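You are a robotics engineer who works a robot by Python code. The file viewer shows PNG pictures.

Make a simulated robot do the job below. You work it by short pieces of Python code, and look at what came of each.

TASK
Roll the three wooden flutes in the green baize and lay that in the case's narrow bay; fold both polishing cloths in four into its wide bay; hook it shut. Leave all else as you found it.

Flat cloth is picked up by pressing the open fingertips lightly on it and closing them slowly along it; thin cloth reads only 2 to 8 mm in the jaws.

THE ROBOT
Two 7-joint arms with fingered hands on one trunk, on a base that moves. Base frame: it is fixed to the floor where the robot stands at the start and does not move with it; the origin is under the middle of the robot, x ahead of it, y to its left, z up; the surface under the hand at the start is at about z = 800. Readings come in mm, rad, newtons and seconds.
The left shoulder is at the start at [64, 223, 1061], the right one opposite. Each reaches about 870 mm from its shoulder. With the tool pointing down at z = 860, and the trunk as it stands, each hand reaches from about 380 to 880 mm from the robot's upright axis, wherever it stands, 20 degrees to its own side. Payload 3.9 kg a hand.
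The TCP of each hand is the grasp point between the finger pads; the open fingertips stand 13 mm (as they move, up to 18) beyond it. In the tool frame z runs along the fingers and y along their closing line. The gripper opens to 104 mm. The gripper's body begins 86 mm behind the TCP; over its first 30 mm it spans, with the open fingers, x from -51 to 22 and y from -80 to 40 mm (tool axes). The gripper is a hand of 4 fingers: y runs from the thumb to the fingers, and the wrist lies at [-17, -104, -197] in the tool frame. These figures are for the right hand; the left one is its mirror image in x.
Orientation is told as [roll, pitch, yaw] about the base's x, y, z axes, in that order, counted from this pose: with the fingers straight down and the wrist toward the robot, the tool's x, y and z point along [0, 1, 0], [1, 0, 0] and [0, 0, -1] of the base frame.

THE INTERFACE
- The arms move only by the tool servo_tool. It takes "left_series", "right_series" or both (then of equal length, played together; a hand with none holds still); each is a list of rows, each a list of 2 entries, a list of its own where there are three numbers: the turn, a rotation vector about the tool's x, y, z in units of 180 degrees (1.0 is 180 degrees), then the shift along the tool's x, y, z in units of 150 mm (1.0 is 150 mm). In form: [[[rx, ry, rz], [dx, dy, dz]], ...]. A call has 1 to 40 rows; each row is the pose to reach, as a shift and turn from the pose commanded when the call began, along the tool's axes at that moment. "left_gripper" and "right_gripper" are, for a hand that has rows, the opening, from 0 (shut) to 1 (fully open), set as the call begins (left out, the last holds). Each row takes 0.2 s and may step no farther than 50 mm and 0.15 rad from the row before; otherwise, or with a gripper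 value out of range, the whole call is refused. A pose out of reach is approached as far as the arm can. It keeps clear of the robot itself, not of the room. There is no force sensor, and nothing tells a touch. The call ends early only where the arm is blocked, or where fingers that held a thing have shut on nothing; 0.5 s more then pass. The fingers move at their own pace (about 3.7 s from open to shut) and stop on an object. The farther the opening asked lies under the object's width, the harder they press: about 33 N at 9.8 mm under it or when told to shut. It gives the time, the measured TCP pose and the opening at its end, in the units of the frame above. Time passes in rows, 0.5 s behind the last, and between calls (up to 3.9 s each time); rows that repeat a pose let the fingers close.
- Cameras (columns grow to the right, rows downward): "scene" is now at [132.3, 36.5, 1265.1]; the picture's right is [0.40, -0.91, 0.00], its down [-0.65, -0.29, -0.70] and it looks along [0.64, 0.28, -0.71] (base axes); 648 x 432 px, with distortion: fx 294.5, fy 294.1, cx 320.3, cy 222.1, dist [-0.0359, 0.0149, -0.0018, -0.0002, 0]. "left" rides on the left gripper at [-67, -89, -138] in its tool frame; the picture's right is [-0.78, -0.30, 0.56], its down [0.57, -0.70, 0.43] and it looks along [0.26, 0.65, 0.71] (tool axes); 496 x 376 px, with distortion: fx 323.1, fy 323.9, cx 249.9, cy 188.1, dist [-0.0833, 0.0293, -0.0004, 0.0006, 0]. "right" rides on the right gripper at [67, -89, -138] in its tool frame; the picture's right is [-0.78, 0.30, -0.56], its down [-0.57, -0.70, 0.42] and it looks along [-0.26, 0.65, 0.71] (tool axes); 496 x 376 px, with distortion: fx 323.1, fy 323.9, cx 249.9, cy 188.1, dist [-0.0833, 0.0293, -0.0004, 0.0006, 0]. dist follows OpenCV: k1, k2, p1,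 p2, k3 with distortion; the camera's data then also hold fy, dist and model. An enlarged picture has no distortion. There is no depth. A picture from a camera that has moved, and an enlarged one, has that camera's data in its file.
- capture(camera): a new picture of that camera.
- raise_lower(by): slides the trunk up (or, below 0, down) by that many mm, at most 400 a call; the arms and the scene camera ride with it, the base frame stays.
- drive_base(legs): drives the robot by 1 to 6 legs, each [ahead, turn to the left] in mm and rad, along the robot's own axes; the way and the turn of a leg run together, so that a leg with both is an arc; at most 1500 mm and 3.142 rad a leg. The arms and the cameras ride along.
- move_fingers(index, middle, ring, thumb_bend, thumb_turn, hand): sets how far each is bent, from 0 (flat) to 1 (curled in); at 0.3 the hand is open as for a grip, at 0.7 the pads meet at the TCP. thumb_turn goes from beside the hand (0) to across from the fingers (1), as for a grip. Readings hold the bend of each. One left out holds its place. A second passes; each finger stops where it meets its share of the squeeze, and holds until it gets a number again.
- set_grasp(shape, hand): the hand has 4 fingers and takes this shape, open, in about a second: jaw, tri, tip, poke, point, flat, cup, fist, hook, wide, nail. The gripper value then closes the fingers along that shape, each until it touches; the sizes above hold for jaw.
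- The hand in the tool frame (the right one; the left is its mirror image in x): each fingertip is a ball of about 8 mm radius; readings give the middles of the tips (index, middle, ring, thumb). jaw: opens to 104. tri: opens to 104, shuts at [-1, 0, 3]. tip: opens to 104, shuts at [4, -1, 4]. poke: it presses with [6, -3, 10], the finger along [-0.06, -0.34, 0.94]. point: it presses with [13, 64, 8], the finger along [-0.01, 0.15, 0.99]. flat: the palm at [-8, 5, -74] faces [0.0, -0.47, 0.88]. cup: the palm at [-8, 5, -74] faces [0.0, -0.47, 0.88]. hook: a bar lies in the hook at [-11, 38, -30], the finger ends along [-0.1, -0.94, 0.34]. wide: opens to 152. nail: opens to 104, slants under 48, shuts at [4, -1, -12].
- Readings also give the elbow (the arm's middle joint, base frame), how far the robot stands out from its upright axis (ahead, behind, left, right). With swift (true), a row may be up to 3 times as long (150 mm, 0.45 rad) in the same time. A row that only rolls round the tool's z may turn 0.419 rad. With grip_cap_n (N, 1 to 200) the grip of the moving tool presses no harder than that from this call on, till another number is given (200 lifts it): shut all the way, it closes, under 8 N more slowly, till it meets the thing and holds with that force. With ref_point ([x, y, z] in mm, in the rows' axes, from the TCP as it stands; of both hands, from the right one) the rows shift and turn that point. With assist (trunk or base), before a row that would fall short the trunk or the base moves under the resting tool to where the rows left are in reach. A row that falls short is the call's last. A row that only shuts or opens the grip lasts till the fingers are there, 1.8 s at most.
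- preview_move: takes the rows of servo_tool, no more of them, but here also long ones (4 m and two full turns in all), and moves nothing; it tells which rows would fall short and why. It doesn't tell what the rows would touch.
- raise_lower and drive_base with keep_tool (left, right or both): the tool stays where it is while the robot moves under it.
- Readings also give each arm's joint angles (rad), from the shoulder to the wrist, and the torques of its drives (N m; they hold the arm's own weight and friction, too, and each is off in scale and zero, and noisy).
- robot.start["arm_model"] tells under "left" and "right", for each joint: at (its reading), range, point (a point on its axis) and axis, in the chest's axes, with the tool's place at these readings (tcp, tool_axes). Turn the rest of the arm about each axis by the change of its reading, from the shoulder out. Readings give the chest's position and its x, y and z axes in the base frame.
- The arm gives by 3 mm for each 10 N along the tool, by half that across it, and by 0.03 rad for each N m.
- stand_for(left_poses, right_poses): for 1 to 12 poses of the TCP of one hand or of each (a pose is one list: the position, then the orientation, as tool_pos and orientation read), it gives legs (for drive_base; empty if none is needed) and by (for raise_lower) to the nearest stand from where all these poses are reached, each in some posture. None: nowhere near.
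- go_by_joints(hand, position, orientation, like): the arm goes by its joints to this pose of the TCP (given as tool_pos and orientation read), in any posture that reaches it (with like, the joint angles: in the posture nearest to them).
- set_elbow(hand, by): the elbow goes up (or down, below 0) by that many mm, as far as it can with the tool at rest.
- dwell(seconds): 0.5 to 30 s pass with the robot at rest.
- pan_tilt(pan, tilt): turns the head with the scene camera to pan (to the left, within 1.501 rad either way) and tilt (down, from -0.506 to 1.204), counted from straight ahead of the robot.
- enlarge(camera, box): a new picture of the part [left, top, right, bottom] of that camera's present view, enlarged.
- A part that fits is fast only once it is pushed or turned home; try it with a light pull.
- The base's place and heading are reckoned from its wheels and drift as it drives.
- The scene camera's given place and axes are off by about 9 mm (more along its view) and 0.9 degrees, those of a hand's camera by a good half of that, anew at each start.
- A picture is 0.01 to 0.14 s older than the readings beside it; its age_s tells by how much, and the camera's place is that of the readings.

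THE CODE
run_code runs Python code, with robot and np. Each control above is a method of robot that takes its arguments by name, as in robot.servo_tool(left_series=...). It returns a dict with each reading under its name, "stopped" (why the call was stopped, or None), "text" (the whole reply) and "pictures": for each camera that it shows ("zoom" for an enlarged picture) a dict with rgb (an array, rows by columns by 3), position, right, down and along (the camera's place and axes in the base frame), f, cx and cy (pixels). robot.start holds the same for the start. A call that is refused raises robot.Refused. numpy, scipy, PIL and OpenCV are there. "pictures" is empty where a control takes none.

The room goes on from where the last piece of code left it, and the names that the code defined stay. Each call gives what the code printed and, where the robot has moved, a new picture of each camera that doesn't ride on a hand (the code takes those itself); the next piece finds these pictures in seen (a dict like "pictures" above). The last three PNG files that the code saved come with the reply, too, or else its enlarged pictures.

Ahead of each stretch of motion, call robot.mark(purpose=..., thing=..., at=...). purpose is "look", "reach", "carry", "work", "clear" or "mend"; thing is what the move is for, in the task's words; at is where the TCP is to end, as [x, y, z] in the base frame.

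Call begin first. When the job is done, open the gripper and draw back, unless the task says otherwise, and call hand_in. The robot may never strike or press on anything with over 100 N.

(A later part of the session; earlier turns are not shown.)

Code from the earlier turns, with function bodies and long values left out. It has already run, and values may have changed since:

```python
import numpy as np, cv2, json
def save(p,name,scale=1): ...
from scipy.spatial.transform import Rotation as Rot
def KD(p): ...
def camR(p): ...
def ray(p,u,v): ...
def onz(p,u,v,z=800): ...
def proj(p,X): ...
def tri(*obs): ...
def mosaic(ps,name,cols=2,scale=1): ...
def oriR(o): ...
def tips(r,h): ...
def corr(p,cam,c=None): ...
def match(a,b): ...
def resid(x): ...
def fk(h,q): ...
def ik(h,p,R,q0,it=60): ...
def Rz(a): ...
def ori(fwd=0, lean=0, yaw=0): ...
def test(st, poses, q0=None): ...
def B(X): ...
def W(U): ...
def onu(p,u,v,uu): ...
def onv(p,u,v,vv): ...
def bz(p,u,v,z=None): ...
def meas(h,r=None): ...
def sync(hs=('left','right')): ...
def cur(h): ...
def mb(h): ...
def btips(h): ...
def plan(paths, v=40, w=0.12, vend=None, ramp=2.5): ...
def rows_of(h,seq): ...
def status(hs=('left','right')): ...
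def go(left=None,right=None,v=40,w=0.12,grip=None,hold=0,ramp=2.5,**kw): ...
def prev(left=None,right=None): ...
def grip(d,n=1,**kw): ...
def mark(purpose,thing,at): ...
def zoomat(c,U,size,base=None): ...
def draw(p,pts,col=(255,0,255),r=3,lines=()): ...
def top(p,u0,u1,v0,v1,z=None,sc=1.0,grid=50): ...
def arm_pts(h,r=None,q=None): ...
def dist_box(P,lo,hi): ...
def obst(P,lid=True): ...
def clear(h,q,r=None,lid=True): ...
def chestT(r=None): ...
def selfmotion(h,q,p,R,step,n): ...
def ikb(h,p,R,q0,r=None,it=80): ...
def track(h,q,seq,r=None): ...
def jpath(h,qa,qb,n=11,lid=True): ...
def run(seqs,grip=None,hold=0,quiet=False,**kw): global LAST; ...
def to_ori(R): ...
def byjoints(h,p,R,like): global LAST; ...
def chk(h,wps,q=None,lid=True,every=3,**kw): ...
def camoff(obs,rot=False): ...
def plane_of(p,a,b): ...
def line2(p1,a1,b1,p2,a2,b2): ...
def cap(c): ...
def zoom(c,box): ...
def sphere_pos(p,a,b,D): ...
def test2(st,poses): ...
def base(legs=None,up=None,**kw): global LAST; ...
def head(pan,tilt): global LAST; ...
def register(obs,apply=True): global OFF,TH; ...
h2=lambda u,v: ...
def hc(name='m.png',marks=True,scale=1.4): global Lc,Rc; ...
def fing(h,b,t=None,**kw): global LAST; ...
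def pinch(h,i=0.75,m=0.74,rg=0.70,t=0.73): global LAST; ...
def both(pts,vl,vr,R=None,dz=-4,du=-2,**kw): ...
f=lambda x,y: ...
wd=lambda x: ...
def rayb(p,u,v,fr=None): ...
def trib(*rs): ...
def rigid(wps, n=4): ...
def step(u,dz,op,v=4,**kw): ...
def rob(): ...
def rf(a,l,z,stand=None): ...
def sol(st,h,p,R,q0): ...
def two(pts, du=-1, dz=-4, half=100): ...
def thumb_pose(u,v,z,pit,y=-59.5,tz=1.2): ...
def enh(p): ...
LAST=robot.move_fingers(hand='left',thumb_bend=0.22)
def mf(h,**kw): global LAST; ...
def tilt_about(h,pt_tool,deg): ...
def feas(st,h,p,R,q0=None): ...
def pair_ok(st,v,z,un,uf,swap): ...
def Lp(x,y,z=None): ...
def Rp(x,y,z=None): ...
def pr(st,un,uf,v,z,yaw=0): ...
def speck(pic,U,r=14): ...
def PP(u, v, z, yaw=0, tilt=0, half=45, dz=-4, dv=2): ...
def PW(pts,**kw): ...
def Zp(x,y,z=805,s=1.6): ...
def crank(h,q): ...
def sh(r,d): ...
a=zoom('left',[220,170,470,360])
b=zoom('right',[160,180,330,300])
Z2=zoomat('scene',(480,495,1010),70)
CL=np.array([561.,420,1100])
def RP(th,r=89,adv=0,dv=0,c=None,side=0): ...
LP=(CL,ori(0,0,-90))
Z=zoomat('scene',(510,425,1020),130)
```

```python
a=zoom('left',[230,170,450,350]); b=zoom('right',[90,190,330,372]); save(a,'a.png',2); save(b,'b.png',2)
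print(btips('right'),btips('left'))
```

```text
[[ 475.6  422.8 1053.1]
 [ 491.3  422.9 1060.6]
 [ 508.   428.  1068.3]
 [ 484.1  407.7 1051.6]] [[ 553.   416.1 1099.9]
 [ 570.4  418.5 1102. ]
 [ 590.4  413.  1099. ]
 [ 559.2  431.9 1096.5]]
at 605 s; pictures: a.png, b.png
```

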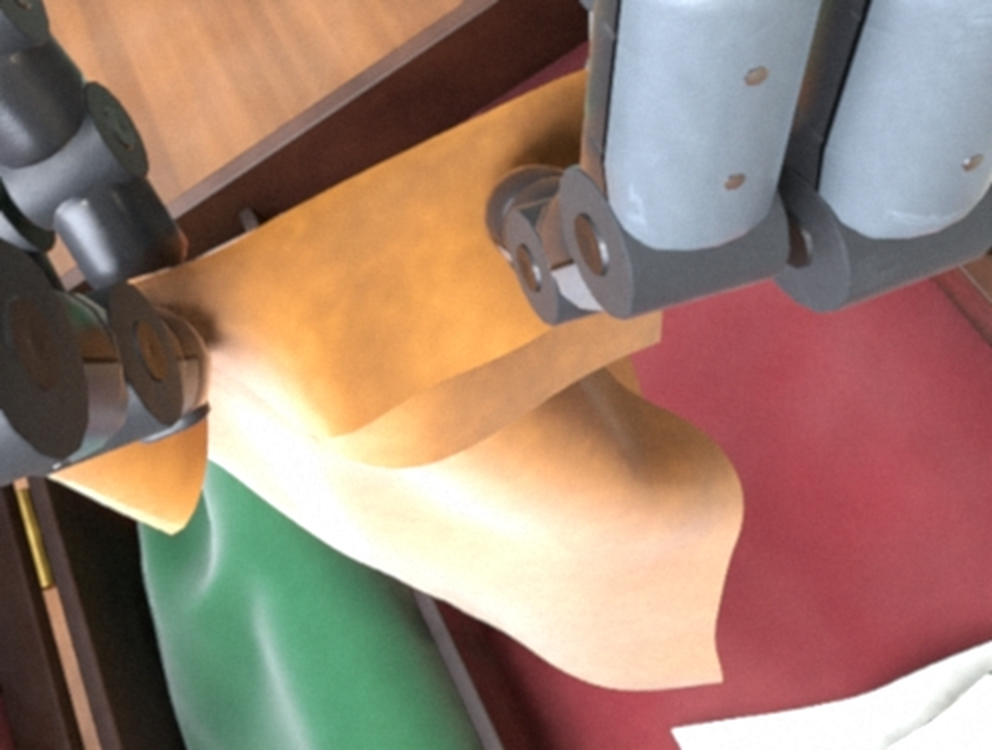

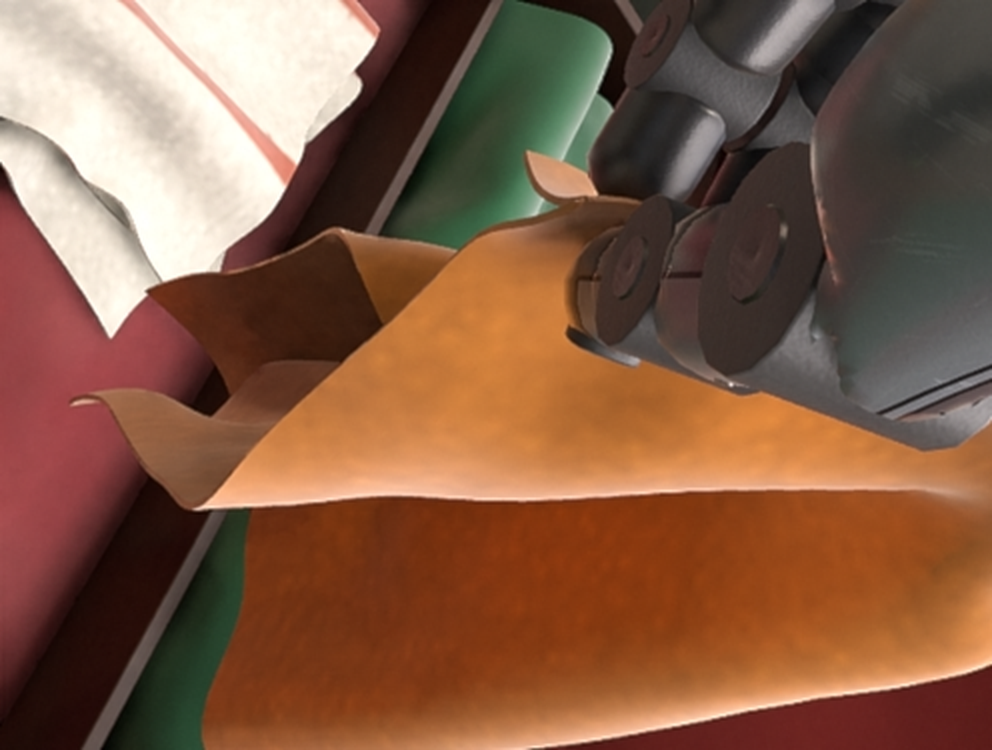

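```python
Lt=mb('left')[0]; Rt,RR=mb('right')
for nm,p in (('U corner',(660,343)),('U side top',(661,312)),('U mid',(400,467)),('T mid',(330,437)),('T edge',(560,322)),('U near edge',(635,390)),('U near edge2',(607,367))):
    o,dd=rayb(a,p[0]/2,p[1]/2); out=[]
    for vv in (420,428,436,444):
        X=o+dd*((vv-o[1])/dd[1]); out.append((X.round().tolist(),round(np.linalg.norm(X-Lt)),(RR.T@(X-Rt)).round().tolist()))
    print(nm,out)
print('U lower corner',trib(rayb(a,722/2,682/2),rayb(b,148/2,291/2)))
print('U bend',trib(rayb(a,742/2,500/2),rayb(b,335/2,230/2)))
print('T flap corner',[(RR.T@(onv(b,527/2,152/2,vv)-Rt)).round() for vv in (430,438,446)])
o,dd=rayb(b,455/2,250/2)
for vv in (420,428,436): X=o+dd*((vv-o[1])/dd[1]); print('U edge in R',X.round(),(RR.T@(X-Rt)).round())
```

```text
U corner [([508.0, 420.0, 982.0], 129, [11.0, -0.0, 77.0]), ([506.0, 428.0, 1004.0], 110, [2.0, 8.0, 56.0]), ([505.0, 436.0, 1026.0], 93, [-7.0, 16.0, 36.0]), ([504.0, 444.0, 1049.0], 80, [-16.0, 24.0, 16.0])]
U side top [([504.0, 420.0, 995.0], 119, [9.0, -0.0, 63.0]), ([503.0, 428.0, 1016.0], 102, [-0.0, 8.0, 44.0]), ([502.0, 436.0, 1037.0], 87, [-9.0, 16.0, 25.0]), ([501.0, 444.0, 1058.0], 76, [-18.0, 24.0, 6.0])]
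U mid [([560.0, 420.0, 994.0], 105, [-41.0, -0.0, 90.0]), ([554.0, 428.0, 1016.0], 85, [-45.0, 8.0, 68.0]), ([548.0, 436.0, 1037.0], 66, [-50.0, 16.0, 47.0]), ([542.0, 444.0, 1058.0], 51, [-55.0, 24.0, 26.0])]
T mid [([561.0, 420.0, 1023.0], 77, [-55.0, -0.0, 65.0]), ([555.0, 428.0, 1042.0], 59, [-58.0, 8.0, 46.0]), ([549.0, 436.0, 1060.0], 44, [-62.0, 16.0, 27.0]), ([543.0, 444.0, 1079.0], 36, [-65.0, 24.0, 7.0])]
T edge [([518.0, 420.0, 1014.0], 96, [-12.0, -0.0, 53.0]), ([515.0, 428.0, 1034.0], 80, [-20.0, 8.0, 34.0]), ([513.0, 436.0, 1053.0], 68, [-27.0, 16.0, 16.0]), ([511.0, 444.0, 1072.0], 61, [-34.0, 24.0, -2.0])]
U near edge [([518.0, 420.0, 967.0], 140, [10.0, -0.0, 95.0]), ([515.0, 428.0, 990.0], 119, [1.0, 8.0, 73.0]), ([513.0, 436.0, 1014.0], 99, [-8.0, 16.0, 51.0]), ([511.0, 444.0, 1037.0], 83, [-18.0, 24.0, 29.0])]
U near edge2 [([518.0, 420.0, 985.0], 122, [1.0, -0.0, 79.0]), ([516.0, 428.0, 1007.0], 103, [-7.0, 8.0, 58.0]), ([514.0, 436.0, 1029.0], 86, [-16.0, 16.0, 38.0]), ([511.0, 444.0, 1051.0], 73, [-24.0, 24.0, 17.0])]
U lower corner (array([550.1, 453.1, 847.8]), [0.3, 0.3])
U bend (array([513.1, 443.2, 951.7]), [0.1, 0.1])
T flap corner [array([17., 10., 22.]), array([13., 18., 34.]), array([ 9., 26., 47.])]
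U edge in R [ 488.  420. 1012.] [15. -0. 41.]
U edge in R [ 499.  428. 1000.] [10.  8. 56.]
U edge in R [510. 436. 989.] [ 6. 16. 72.]
at 605 s; pictures: none, as the robot has not moved
```

```python
go(right=[RP(36,r=87)],v=10,w=0.06)
go(right=[RP(37,r=86,adv=3),RP(38,r=85,adv=22)],v=6,w=0.06,grip={'right':32})
a=zoom('left',[230,170,450,350]); b=zoom('right',[90,190,330,372]); save(a,'a.png',2); save(b,'b.png',2)
print(LAST['right_fingertips'])
```

```text
stopped: None {} t 605.6 chest 1155.9
r tcp [ 490.2  420.1 1045. ] dev [-0.4  0.1  0.1] rot dev 0.004 w 2.1 elbow [ 508.4  -14.4 1200. ] q [1.6, 0.5, -1.35, 2.08, 0.76, -1.23, 0.53]
stopped: None {} t 607.6 chest 1155.9
r tcp [ 507.2  420.4 1026.4] dev [-0.3  0.4  0.1] rot dev 0.003 w 32.9 elbow [ 508.9  -18.  1190.1] q [1.57, 0.51, -1.4, 2.06, 0.68, -1.2, 0.53]
[[9.2, 23.8, 4.0], [-11.0, 24.1, 4.0], [-32.3, 23.6, 0.2], [0.2, -25.0, 3.0]]
at 609 s; pictures: scene, a.png, b.png
```

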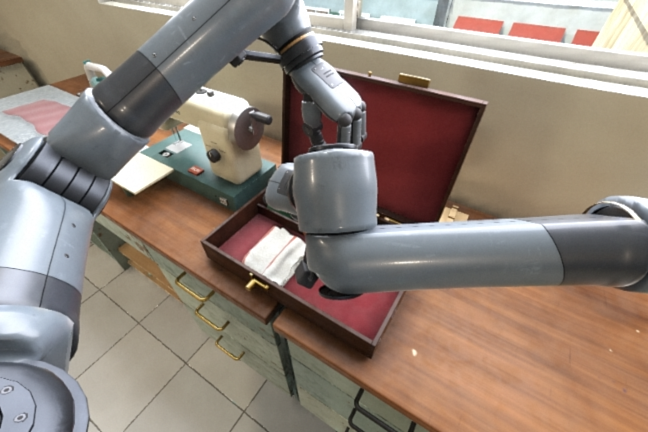

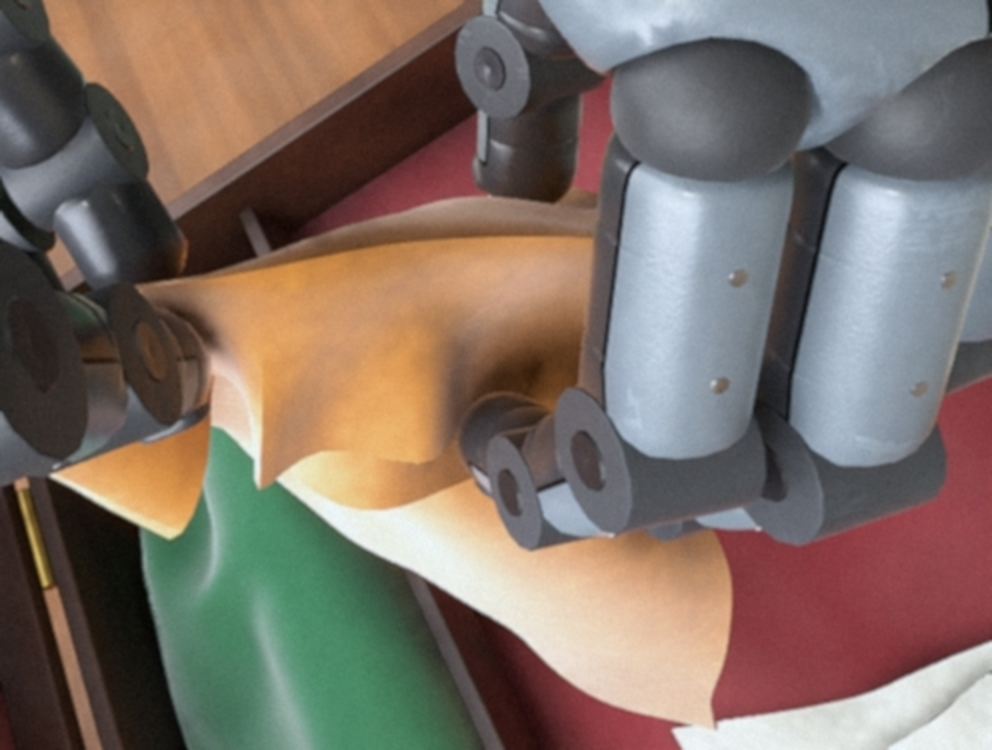

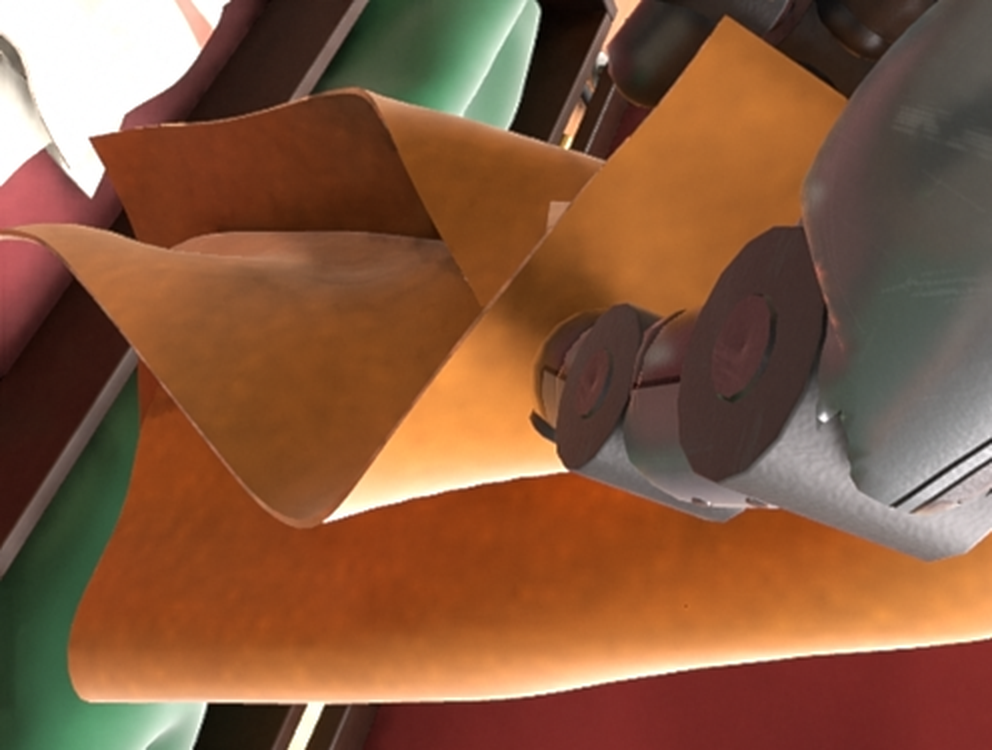

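```python
Lt=mb('left')[0]; Rt,RR=mb('right')
def inR(pic,x,y,ys,s=2):
    o,dd=rayb(pic,x/s,y/s); o=RR.T@(o-Rt); dd=RR.T@dd
    return [((o+dd*((yy-o[1])/dd[1])).round().tolist(),round(np.linalg.norm(Rt+RR@(o+dd*((yy-o[1])/dd[1]))-Lt))) for yy in ys]
print('left pinch in R',RR.T@(Lt-Rt))
for nm,p in (('T corner',(725,18)),('T top edge',(845,97)),('T side',(600,170)),('T side2',(485,312)),('U flap corner',(551,203)),('U edge',(603,162)),('U edge2',(500,130)),('U bend',(365,92))):
    print(nm,inR(b,*p,(-16,-8,0,8,16,24)))
for nm,p in (('crest',(560,238)),('crest2',(400,245)),('body',(480,197)),('Tflap',(440,460)),('Uflap',(455,487))):
    print(nm,inR(a,*p,(-16,-8,0,8,16,24)))
c=zoom('right',[190,170,330,300]); save(c,'c.png',2)
```

```text
left pinch in R [-87.5   0.3 -25.3]
T corner [([29.0, -16.0, -55.0], 122), ([25.0, -8.0, -47.0], 115), ([21.0, 0.0, -38.0], 110), ([17.0, 8.0, -30.0], 105), ([14.0, 16.0, -21.0], 102), ([10.0, 24.0, -12.0], 101)]
T top edge [([15.0, -16.0, -57.0], 109), ([10.0, -8.0, -48.0], 101), ([5.0, 0.0, -40.0], 93), ([-1.0, 8.0, -31.0], 87), ([-6.0, 16.0, -23.0], 83), ([-11.0, 24.0, -14.0], 81)]
T side [([22.0, -16.0, -24.0], 111), ([18.0, -8.0, -12.0], 107), ([13.0, 0.0, 0.0], 104), ([9.0, 8.0, 12.0], 103), ([4.0, 16.0, 24.0], 105), ([-1.0, 24.0, 36.0], 109)]
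T side2 [([13.0, -16.0, 20.0], 112), ([7.0, -8.0, 37.0], 114), ([2.0, 0.0, 54.0], 119), ([-4.0, 8.0, 70.0], 127), ([-9.0, 16.0, 87.0], 138), ([-15.0, 24.0, 104.0], 150)]
U flap corner [([22.0, -16.0, -13.0], 112), ([17.0, -8.0, 1.0], 108), ([13.0, 0.0, 14.0], 108), ([8.0, 8.0, 27.0], 109), ([4.0, 16.0, 40.0], 113), ([-1.0, 24.0, 53.0], 119)]
U edge [([23.0, -16.0, -25.0], 112), ([19.0, -8.0, -14.0], 107), ([14.0, 0.0, -2.0], 104), ([10.0, 8.0, 10.0], 104), ([5.0, 16.0, 22.0], 105), ([0.0, 24.0, 34.0], 108)]
U edge2 [([33.0, -16.0, -19.0], 122), ([30.0, -8.0, -7.0], 119), ([26.0, 0.0, 6.0], 118), ([23.0, 8.0, 18.0], 119), ([20.0, 16.0, 31.0], 122), ([16.0, 24.0, 43.0], 126)]
U bend [([47.0, -16.0, -10.0], 136), ([45.0, -8.0, 3.0], 136), ([43.0, 0.0, 17.0], 137), ([41.0, 8.0, 30.0], 140), ([39.0, 16.0, 43.0], 145), ([37.0, 24.0, 57.0], 151)]
crest [([8.0, -16.0, 15.0], 105), ([-1.0, -8.0, 1.0], 91), ([-11.0, 0.0, -13.0], 78), ([-20.0, 8.0, -27.0], 68), ([-29.0, 16.0, -41.0], 62), ([-39.0, 24.0, -55.0], 62)]
crest2 [([-26.0, -16.0, 5.0], 70), ([-33.0, -8.0, -9.0], 57), ([-40.0, 0.0, -22.0], 48), ([-47.0, 8.0, -35.0], 43), ([-54.0, 16.0, -49.0], 44), ([-60.0, 24.0, -62.0], 51)]
body [([-14.0, -16.0, -4.0], 79), ([-21.0, -8.0, -17.0], 67), ([-29.0, 0.0, -29.0], 59), ([-37.0, 8.0, -42.0], 54), ([-45.0, 16.0, -55.0], 54), ([-52.0, 24.0, -67.0], 60)]
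Tflap [([4.0, -16.0, 99.0], 155), ([-5.0, -8.0, 79.0], 133), ([-14.0, 0.0, 58.0], 111), ([-23.0, 8.0, 38.0], 91), ([-32.0, 16.0, 18.0], 72), ([-41.0, 24.0, -3.0], 57)]
Uflap [([13.0, -16.0, 118.0], 175), ([3.0, -8.0, 96.0], 151), ([-7.0, 0.0, 74.0], 128), ([-17.0, 8.0, 52.0], 106), ([-26.0, 16.0, 31.0], 85), ([-36.0, 24.0, 9.0], 66)]
at 613 s; pictures: c.png
```

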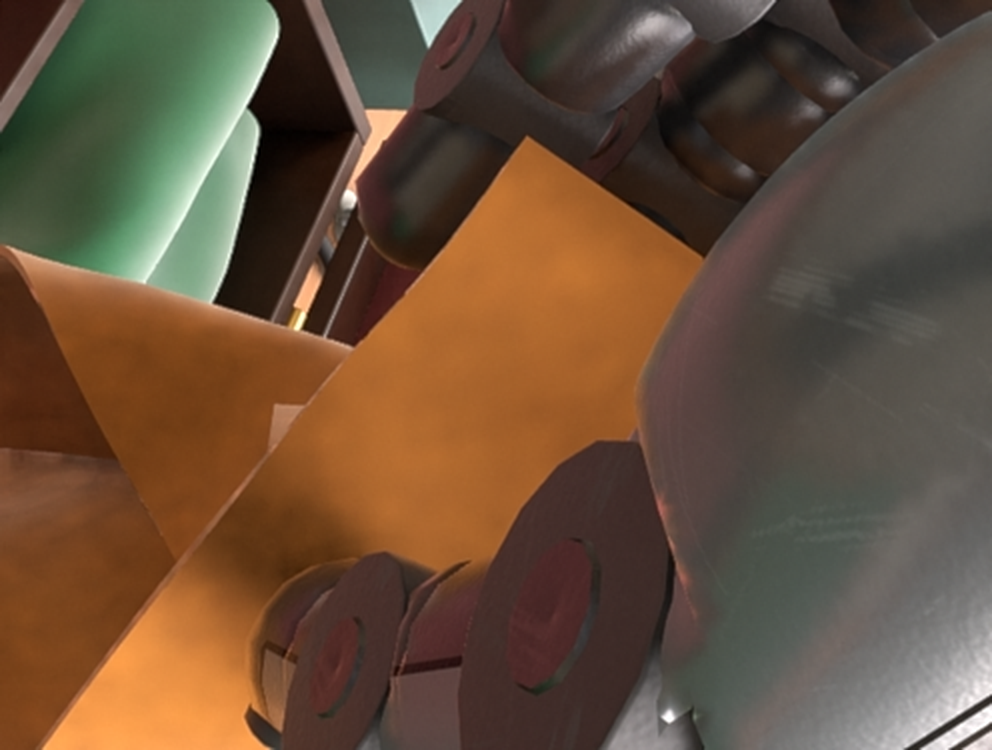

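```python
go(right=[RP(38,r=84,adv=39,dv=-4)],v=6,w=0.06,grip={'right':44})
a=zoom('left',[230,170,450,350]); b=zoom('right',[90,150,360,360]); save(a,'a.png',2); save(b,'b.png',2)
print(LAST['right_fingertips'])
```

```text
stopped: None {} t 618.9 chest 1155.9
r tcp [ 518.4  416.6 1013.4] dev [-0.4  0.6 -0.2] rot dev 0.003 w 43.5 elbow [ 509.8  -24.7 1182.1] q [1.54, 0.52, -1.42, 2.05, 0.65, -1.16, 0.52]
[[8.9, 30.5, 4.0], [-10.2, 31.0, 3.7], [-32.1, 29.9, -0.1], [-0.1, -31.0, 2.8]]
at 619 s; pictures: scene, a.png, b.png
```

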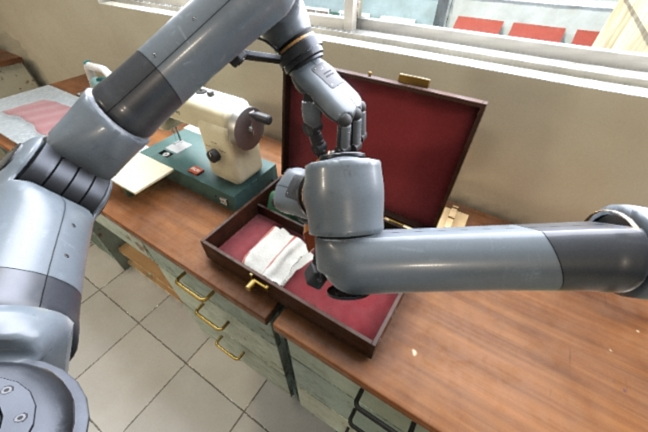

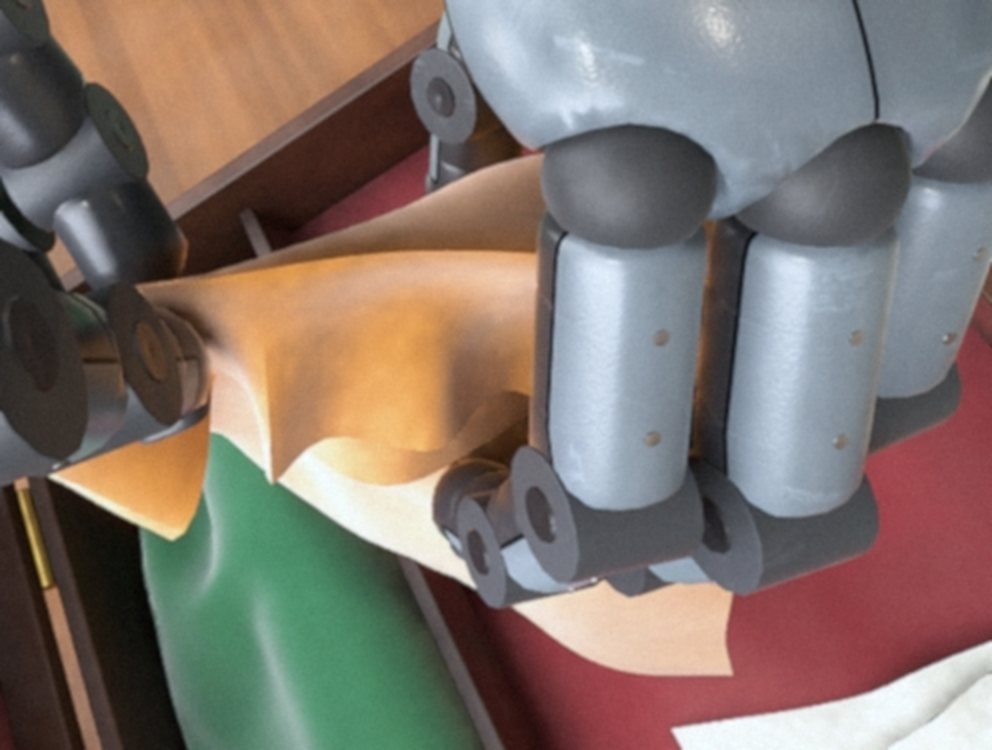

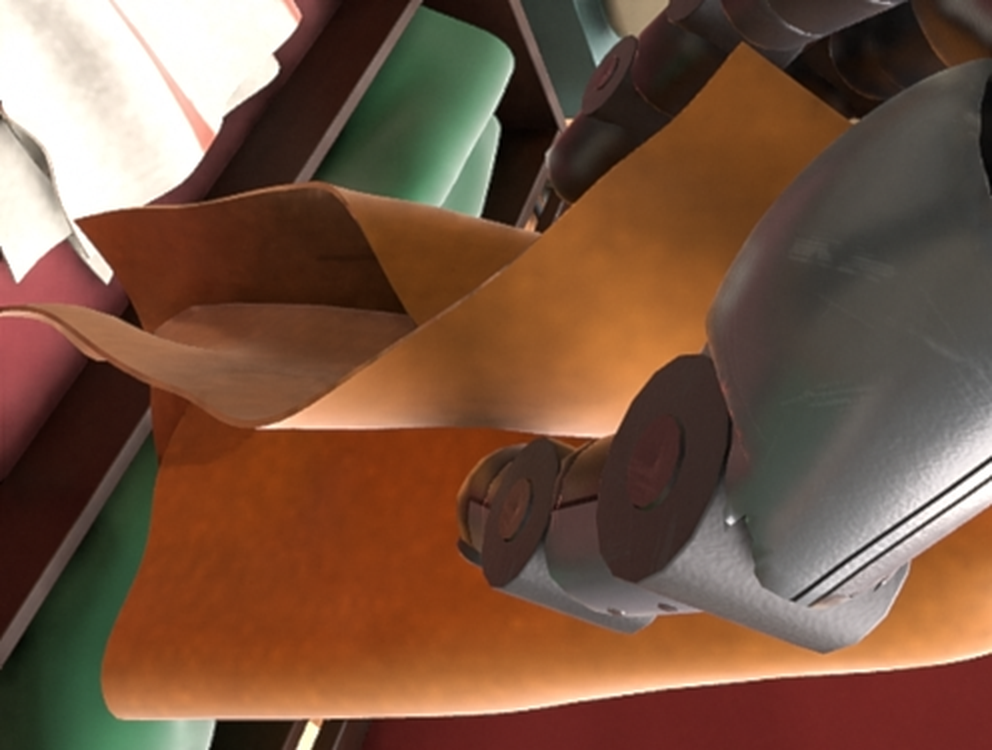

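```python
grip({'right':12},n=5)
pinch('right')
a=zoom('left',[230,170,450,350]); b=zoom('right',[90,150,360,360]); save(a,'a.png',2); save(b,'b.png',2)
```

```text
stopped: None {} t 621.8 chest 1155.9
r tcp [ 518.3  416.7 1013.4] dev [-0.6  0.7 -0.2] rot dev 0.003 w 7.7 elbow [ 509.8  -24.7 1182.1] q [1.54, 0.52, -1.42, 2.05, 0.65, -1.16, 0.52]
None 1.0 [[7.1, 3.4, 0.0], [-11.4, 1.9, -1.4], [-30.8, 8.0, 0.4], [0.4, -10.4, 2.7]] [0.72, 0.73, 0.7, 0.69, 1.0] [-0.6  0.7 -0.1]
at 624 s; pictures: scene, a.png, b.png
```

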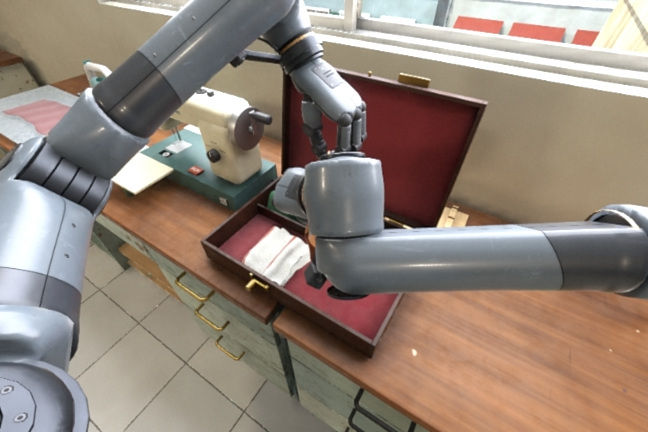

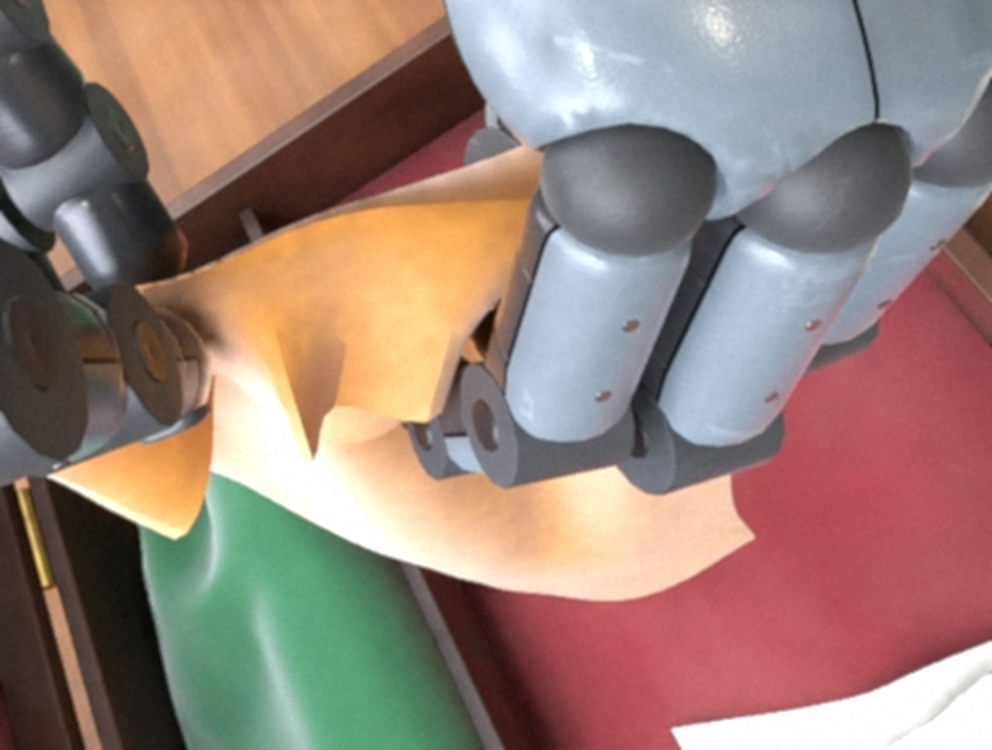

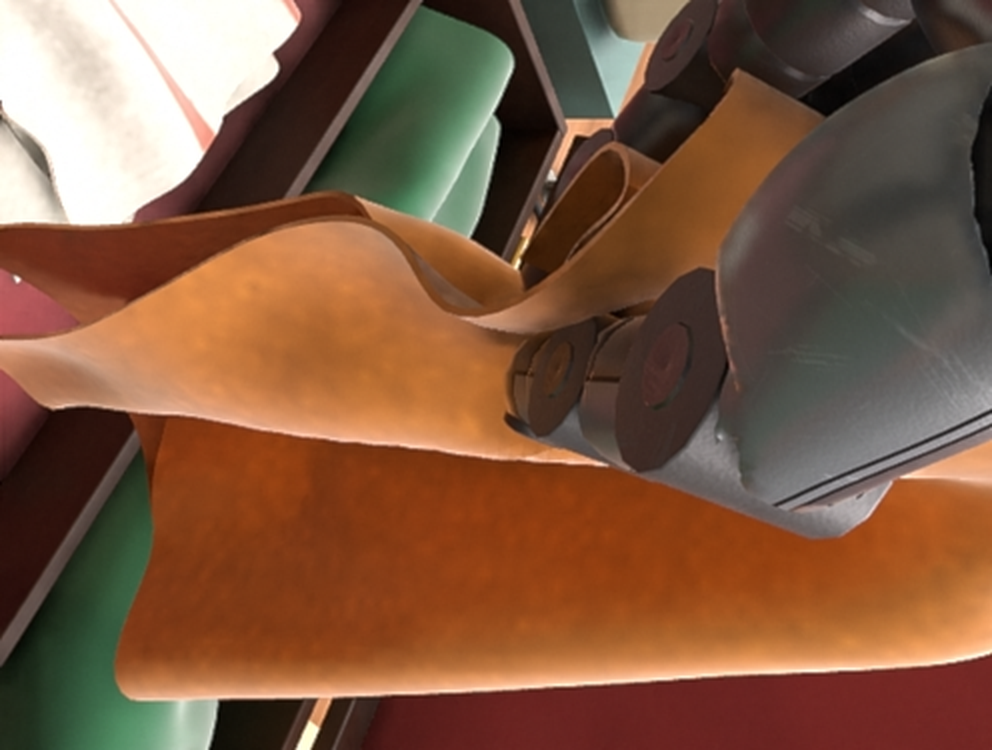

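```python
go(right=[RP(20,r=88,adv=24,dv=-2),RP(0,r=91,adv=8,dv=0)],v=14,w=0.07)
Z=zoomat('scene',(520,420,980),170); save(Z,'z.png',1.6); hc()
```

```text
stopped: None {} t 626.9 chest 1157.5
r tcp [ 470.   420.3 1088.1] dev [0.  0.3 0.1] rot dev 0.002 w 1.1 elbow [ 509.5  -25.8 1199.8] q [1.56, 0.53, -1.05, 1.88, 1.48, -1.16, 0.35]
at 630 s; pictures: scene, z.png, m.png
```

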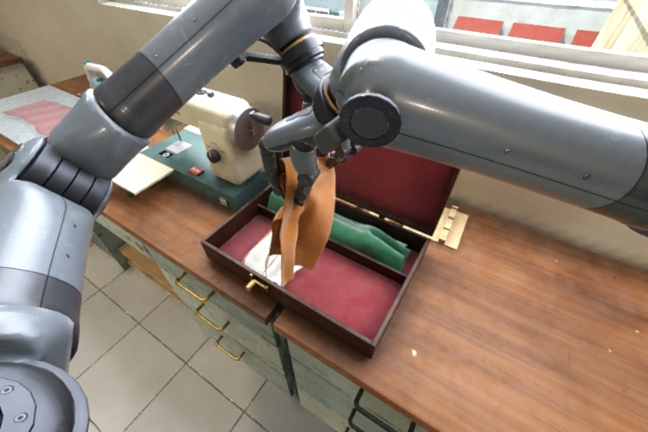

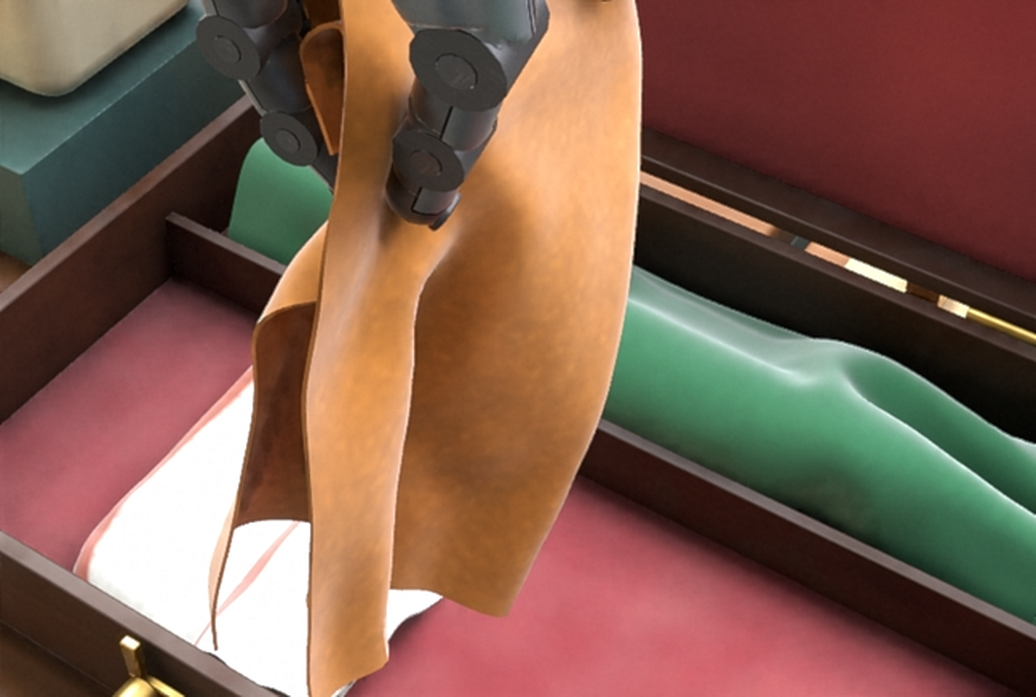

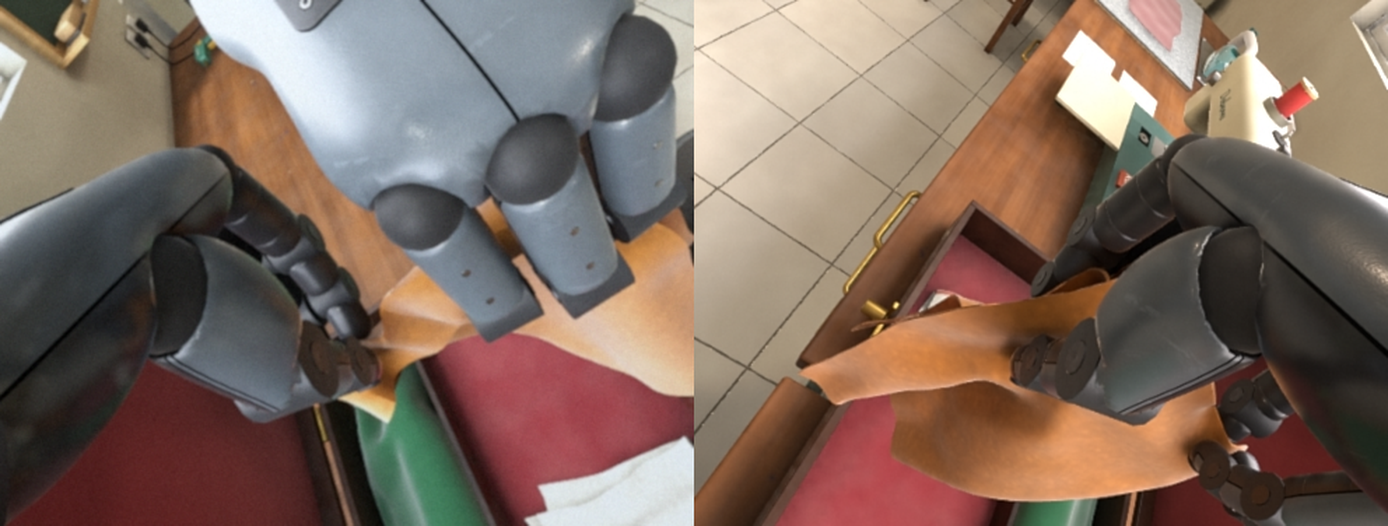

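```python
Z=zoomat('scene',(490,420,940),170); save(Z,'z.png',1.6)
b=zoom('right',[60,170,400,376]); save(b,'b.png',2)
print(mb('left')[0],mb('right')[0])
```

```text
[ 561.6  420.1 1100.1] [ 470.   420.3 1088.1]
at 630 s; pictures: z.png, b.png
```

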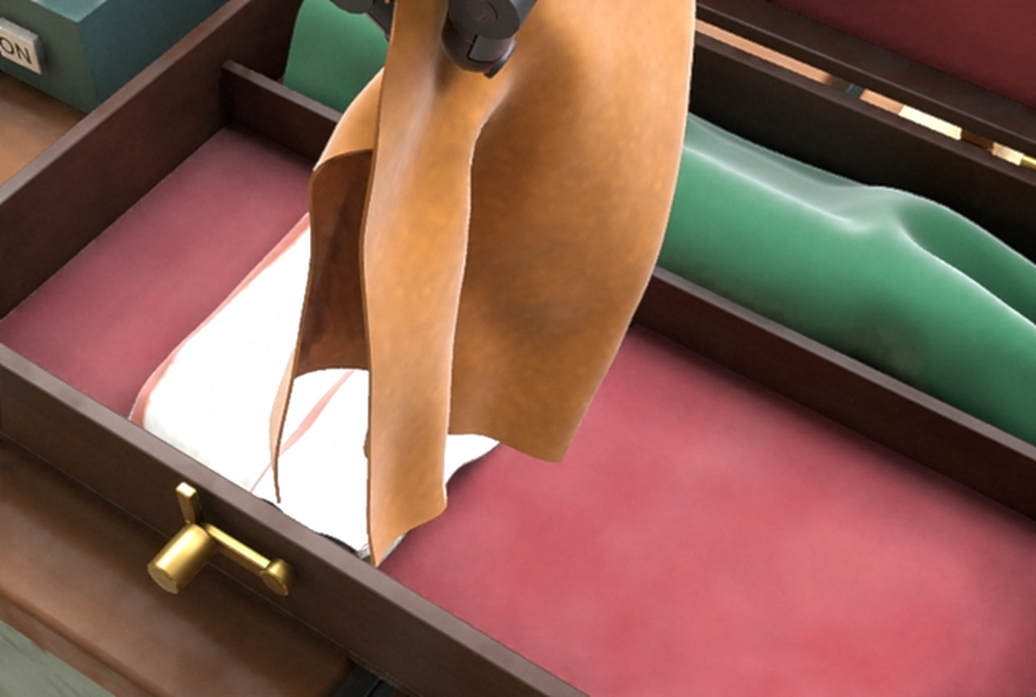

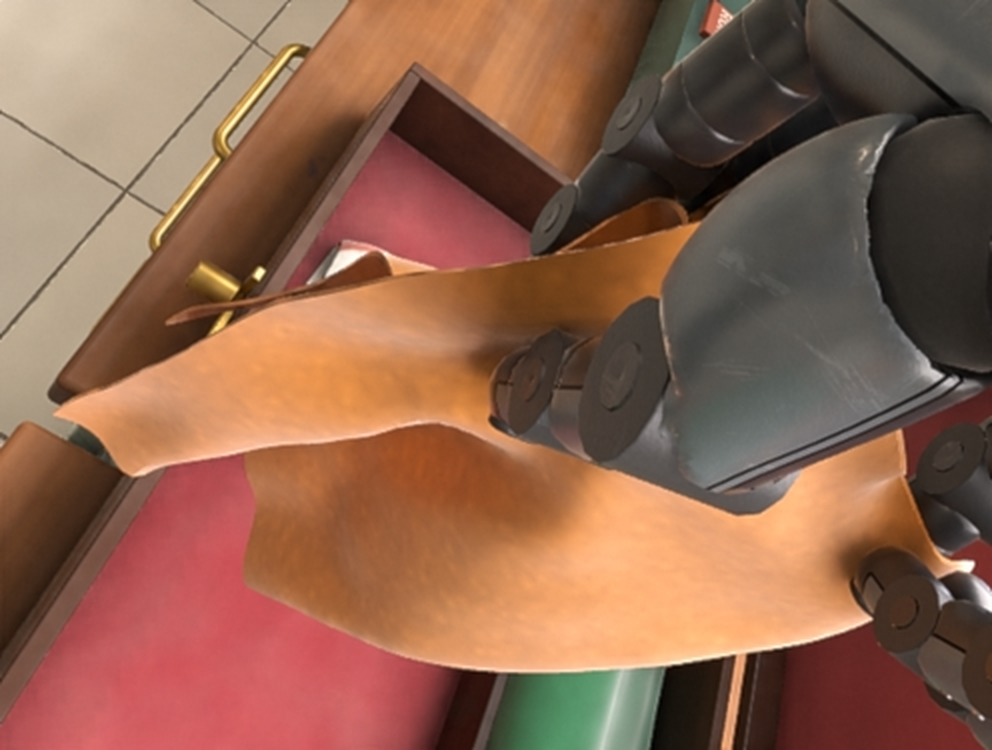

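```python
for nm,p,q in (('T near',(376,566),(55,413)),('U near',(279,502),(166,322)),('far',(562,460),(246,580)),('T near2',(445,510),(133,476)),('U bend',(314,170),(388,252))):
    print(nm,trib(rayb(Z,p[0]/1.6,p[1]/1.6),rayb(b,q[0]/2,q[1]/2)))
print(LAST['right_fingertips'],LAST['right_width'])
a=zoom('left',[230,120,496,340]); save(a,'a.png',2)
```

```text
T near (array([399.6, 402. , 955.7]), [0.1, 0.1])
U near (array([409. , 445.7, 938.3]), [0.3, 0.3])
far (array([475.2, 395.9, 918.2]), [1.0, 1.0])
T near2 (array([425.7, 399. , 951.2]), [0.1, 0.1])
U bend (array([ 437.2,  439.1, 1051.8]), [0.3, 0.3])
[[7.2, 3.8, -0.8], [-11.4, 1.9, -1.4], [-30.8, 8.0, 0.4], [1.0, -11.0, 2.9]] 1.1
at 630 s; pictures: a.png
```

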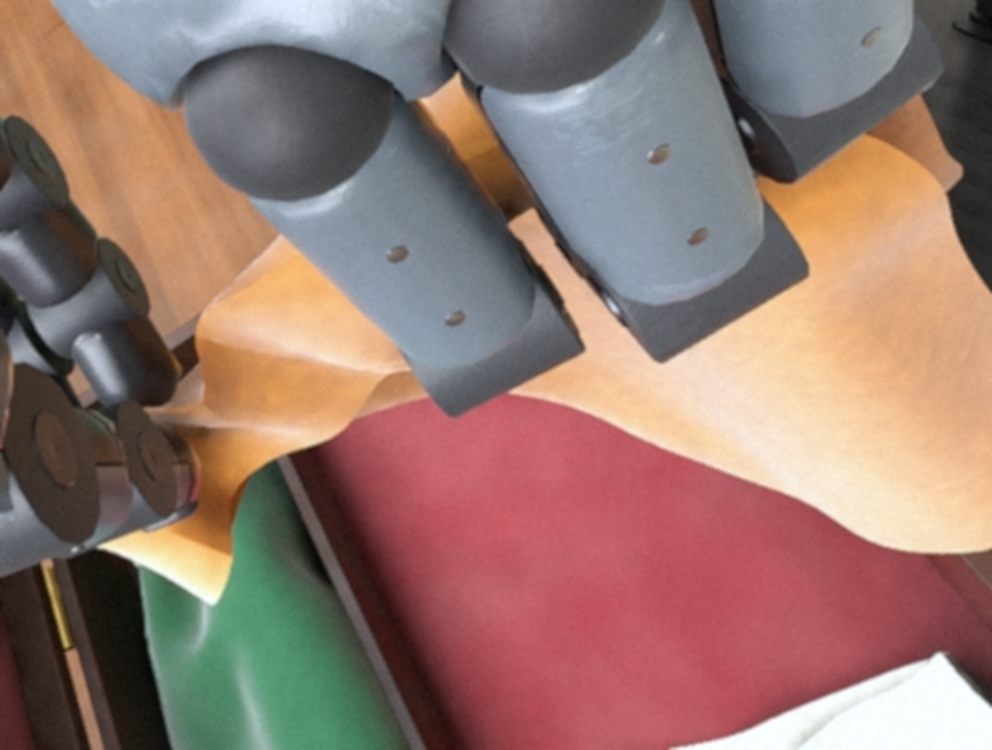

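```python
Z2=zoomat('scene',(475,420,1090),130); save(Z2,'z2.png',1.8)
c=zoom('right',[180,100,440,300]); save(c,'c.png',2)
```

```text
at 630 s; pictures: z2.png, c.png
```

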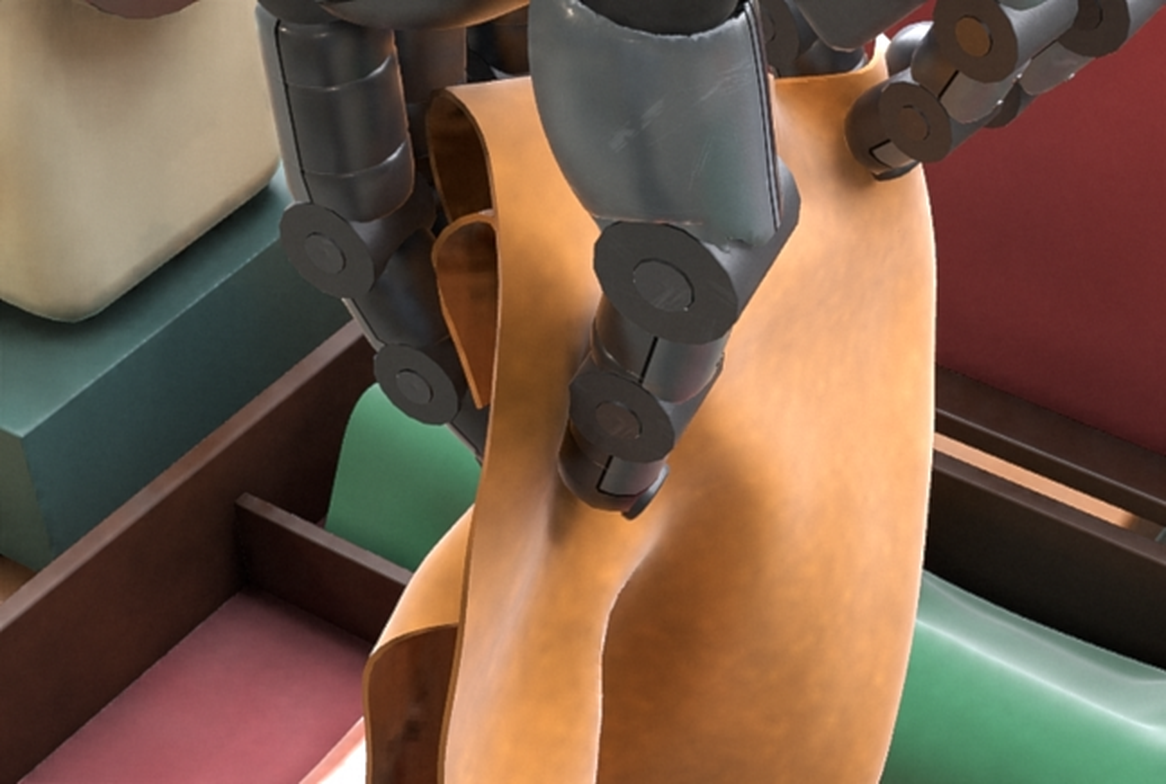

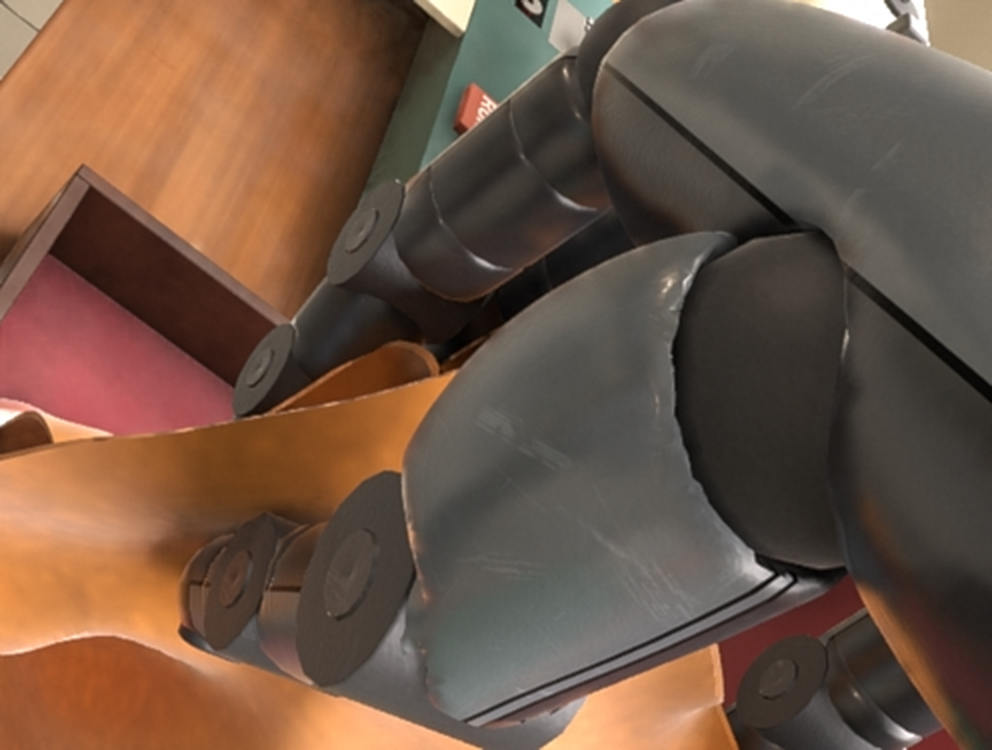

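```python
def RQ(du,dz,th,dv=0,c=None):
    c=CL if c is None else c
    return (c+[du,dv,dz-4],Rot.from_euler('y',-np.radians(th)).as_matrix()@ori(0,0,90))
prev(right=[RQ(-77,-45,18)])
go(right=[RQ(-86,-27,9),RQ(-77,-45,18)],v=12,w=0.06)
b=zoom('right',[90,150,390,376]); save(b,'b0.png',2)
mf('right',index=0.67,middle=0.67,ring=0.62,thumb_bend=0.655)
robot.dwell(seconds=0.6)
a=zoom('left',[230,140,496,360]); b=zoom('right',[90,150,390,376]); save(a,'a.png',2); save(b,'b.png',2)
```

```text
every row is in reach
right fingertips at the last pose, as now bent (base frame): [[293.0, 563.0, 1050.0], [310.0, 567.0, 1056.0], [325.0, 579.0, 1059.0], [305.0, 552.0, 1048.0]]
stopped: None {} t 631.2 chest 1157.4
r tcp [ 483.7  420.2 1050.8] dev [-0.3  0.2 -0.2] rot dev 0.002 w 1.1 elbow [ 509.2  -26.7 1200.2] q [1.57, 0.54, -1.22, 2.0, 1.11, -1.14, 0.45]
None 13.0 [[7.5, 10.6, 4.2], [-10.7, 12.1, 3.8], [-31.2, 17.6, -0.2], [-0.3, -14.7, 2.3]] [0.67, 0.67, 0.62, 0.66, 1.0] [-0.3  0.3  0.1]
at 635 s; pictures: scene, b0.png, a.png, b.png
```

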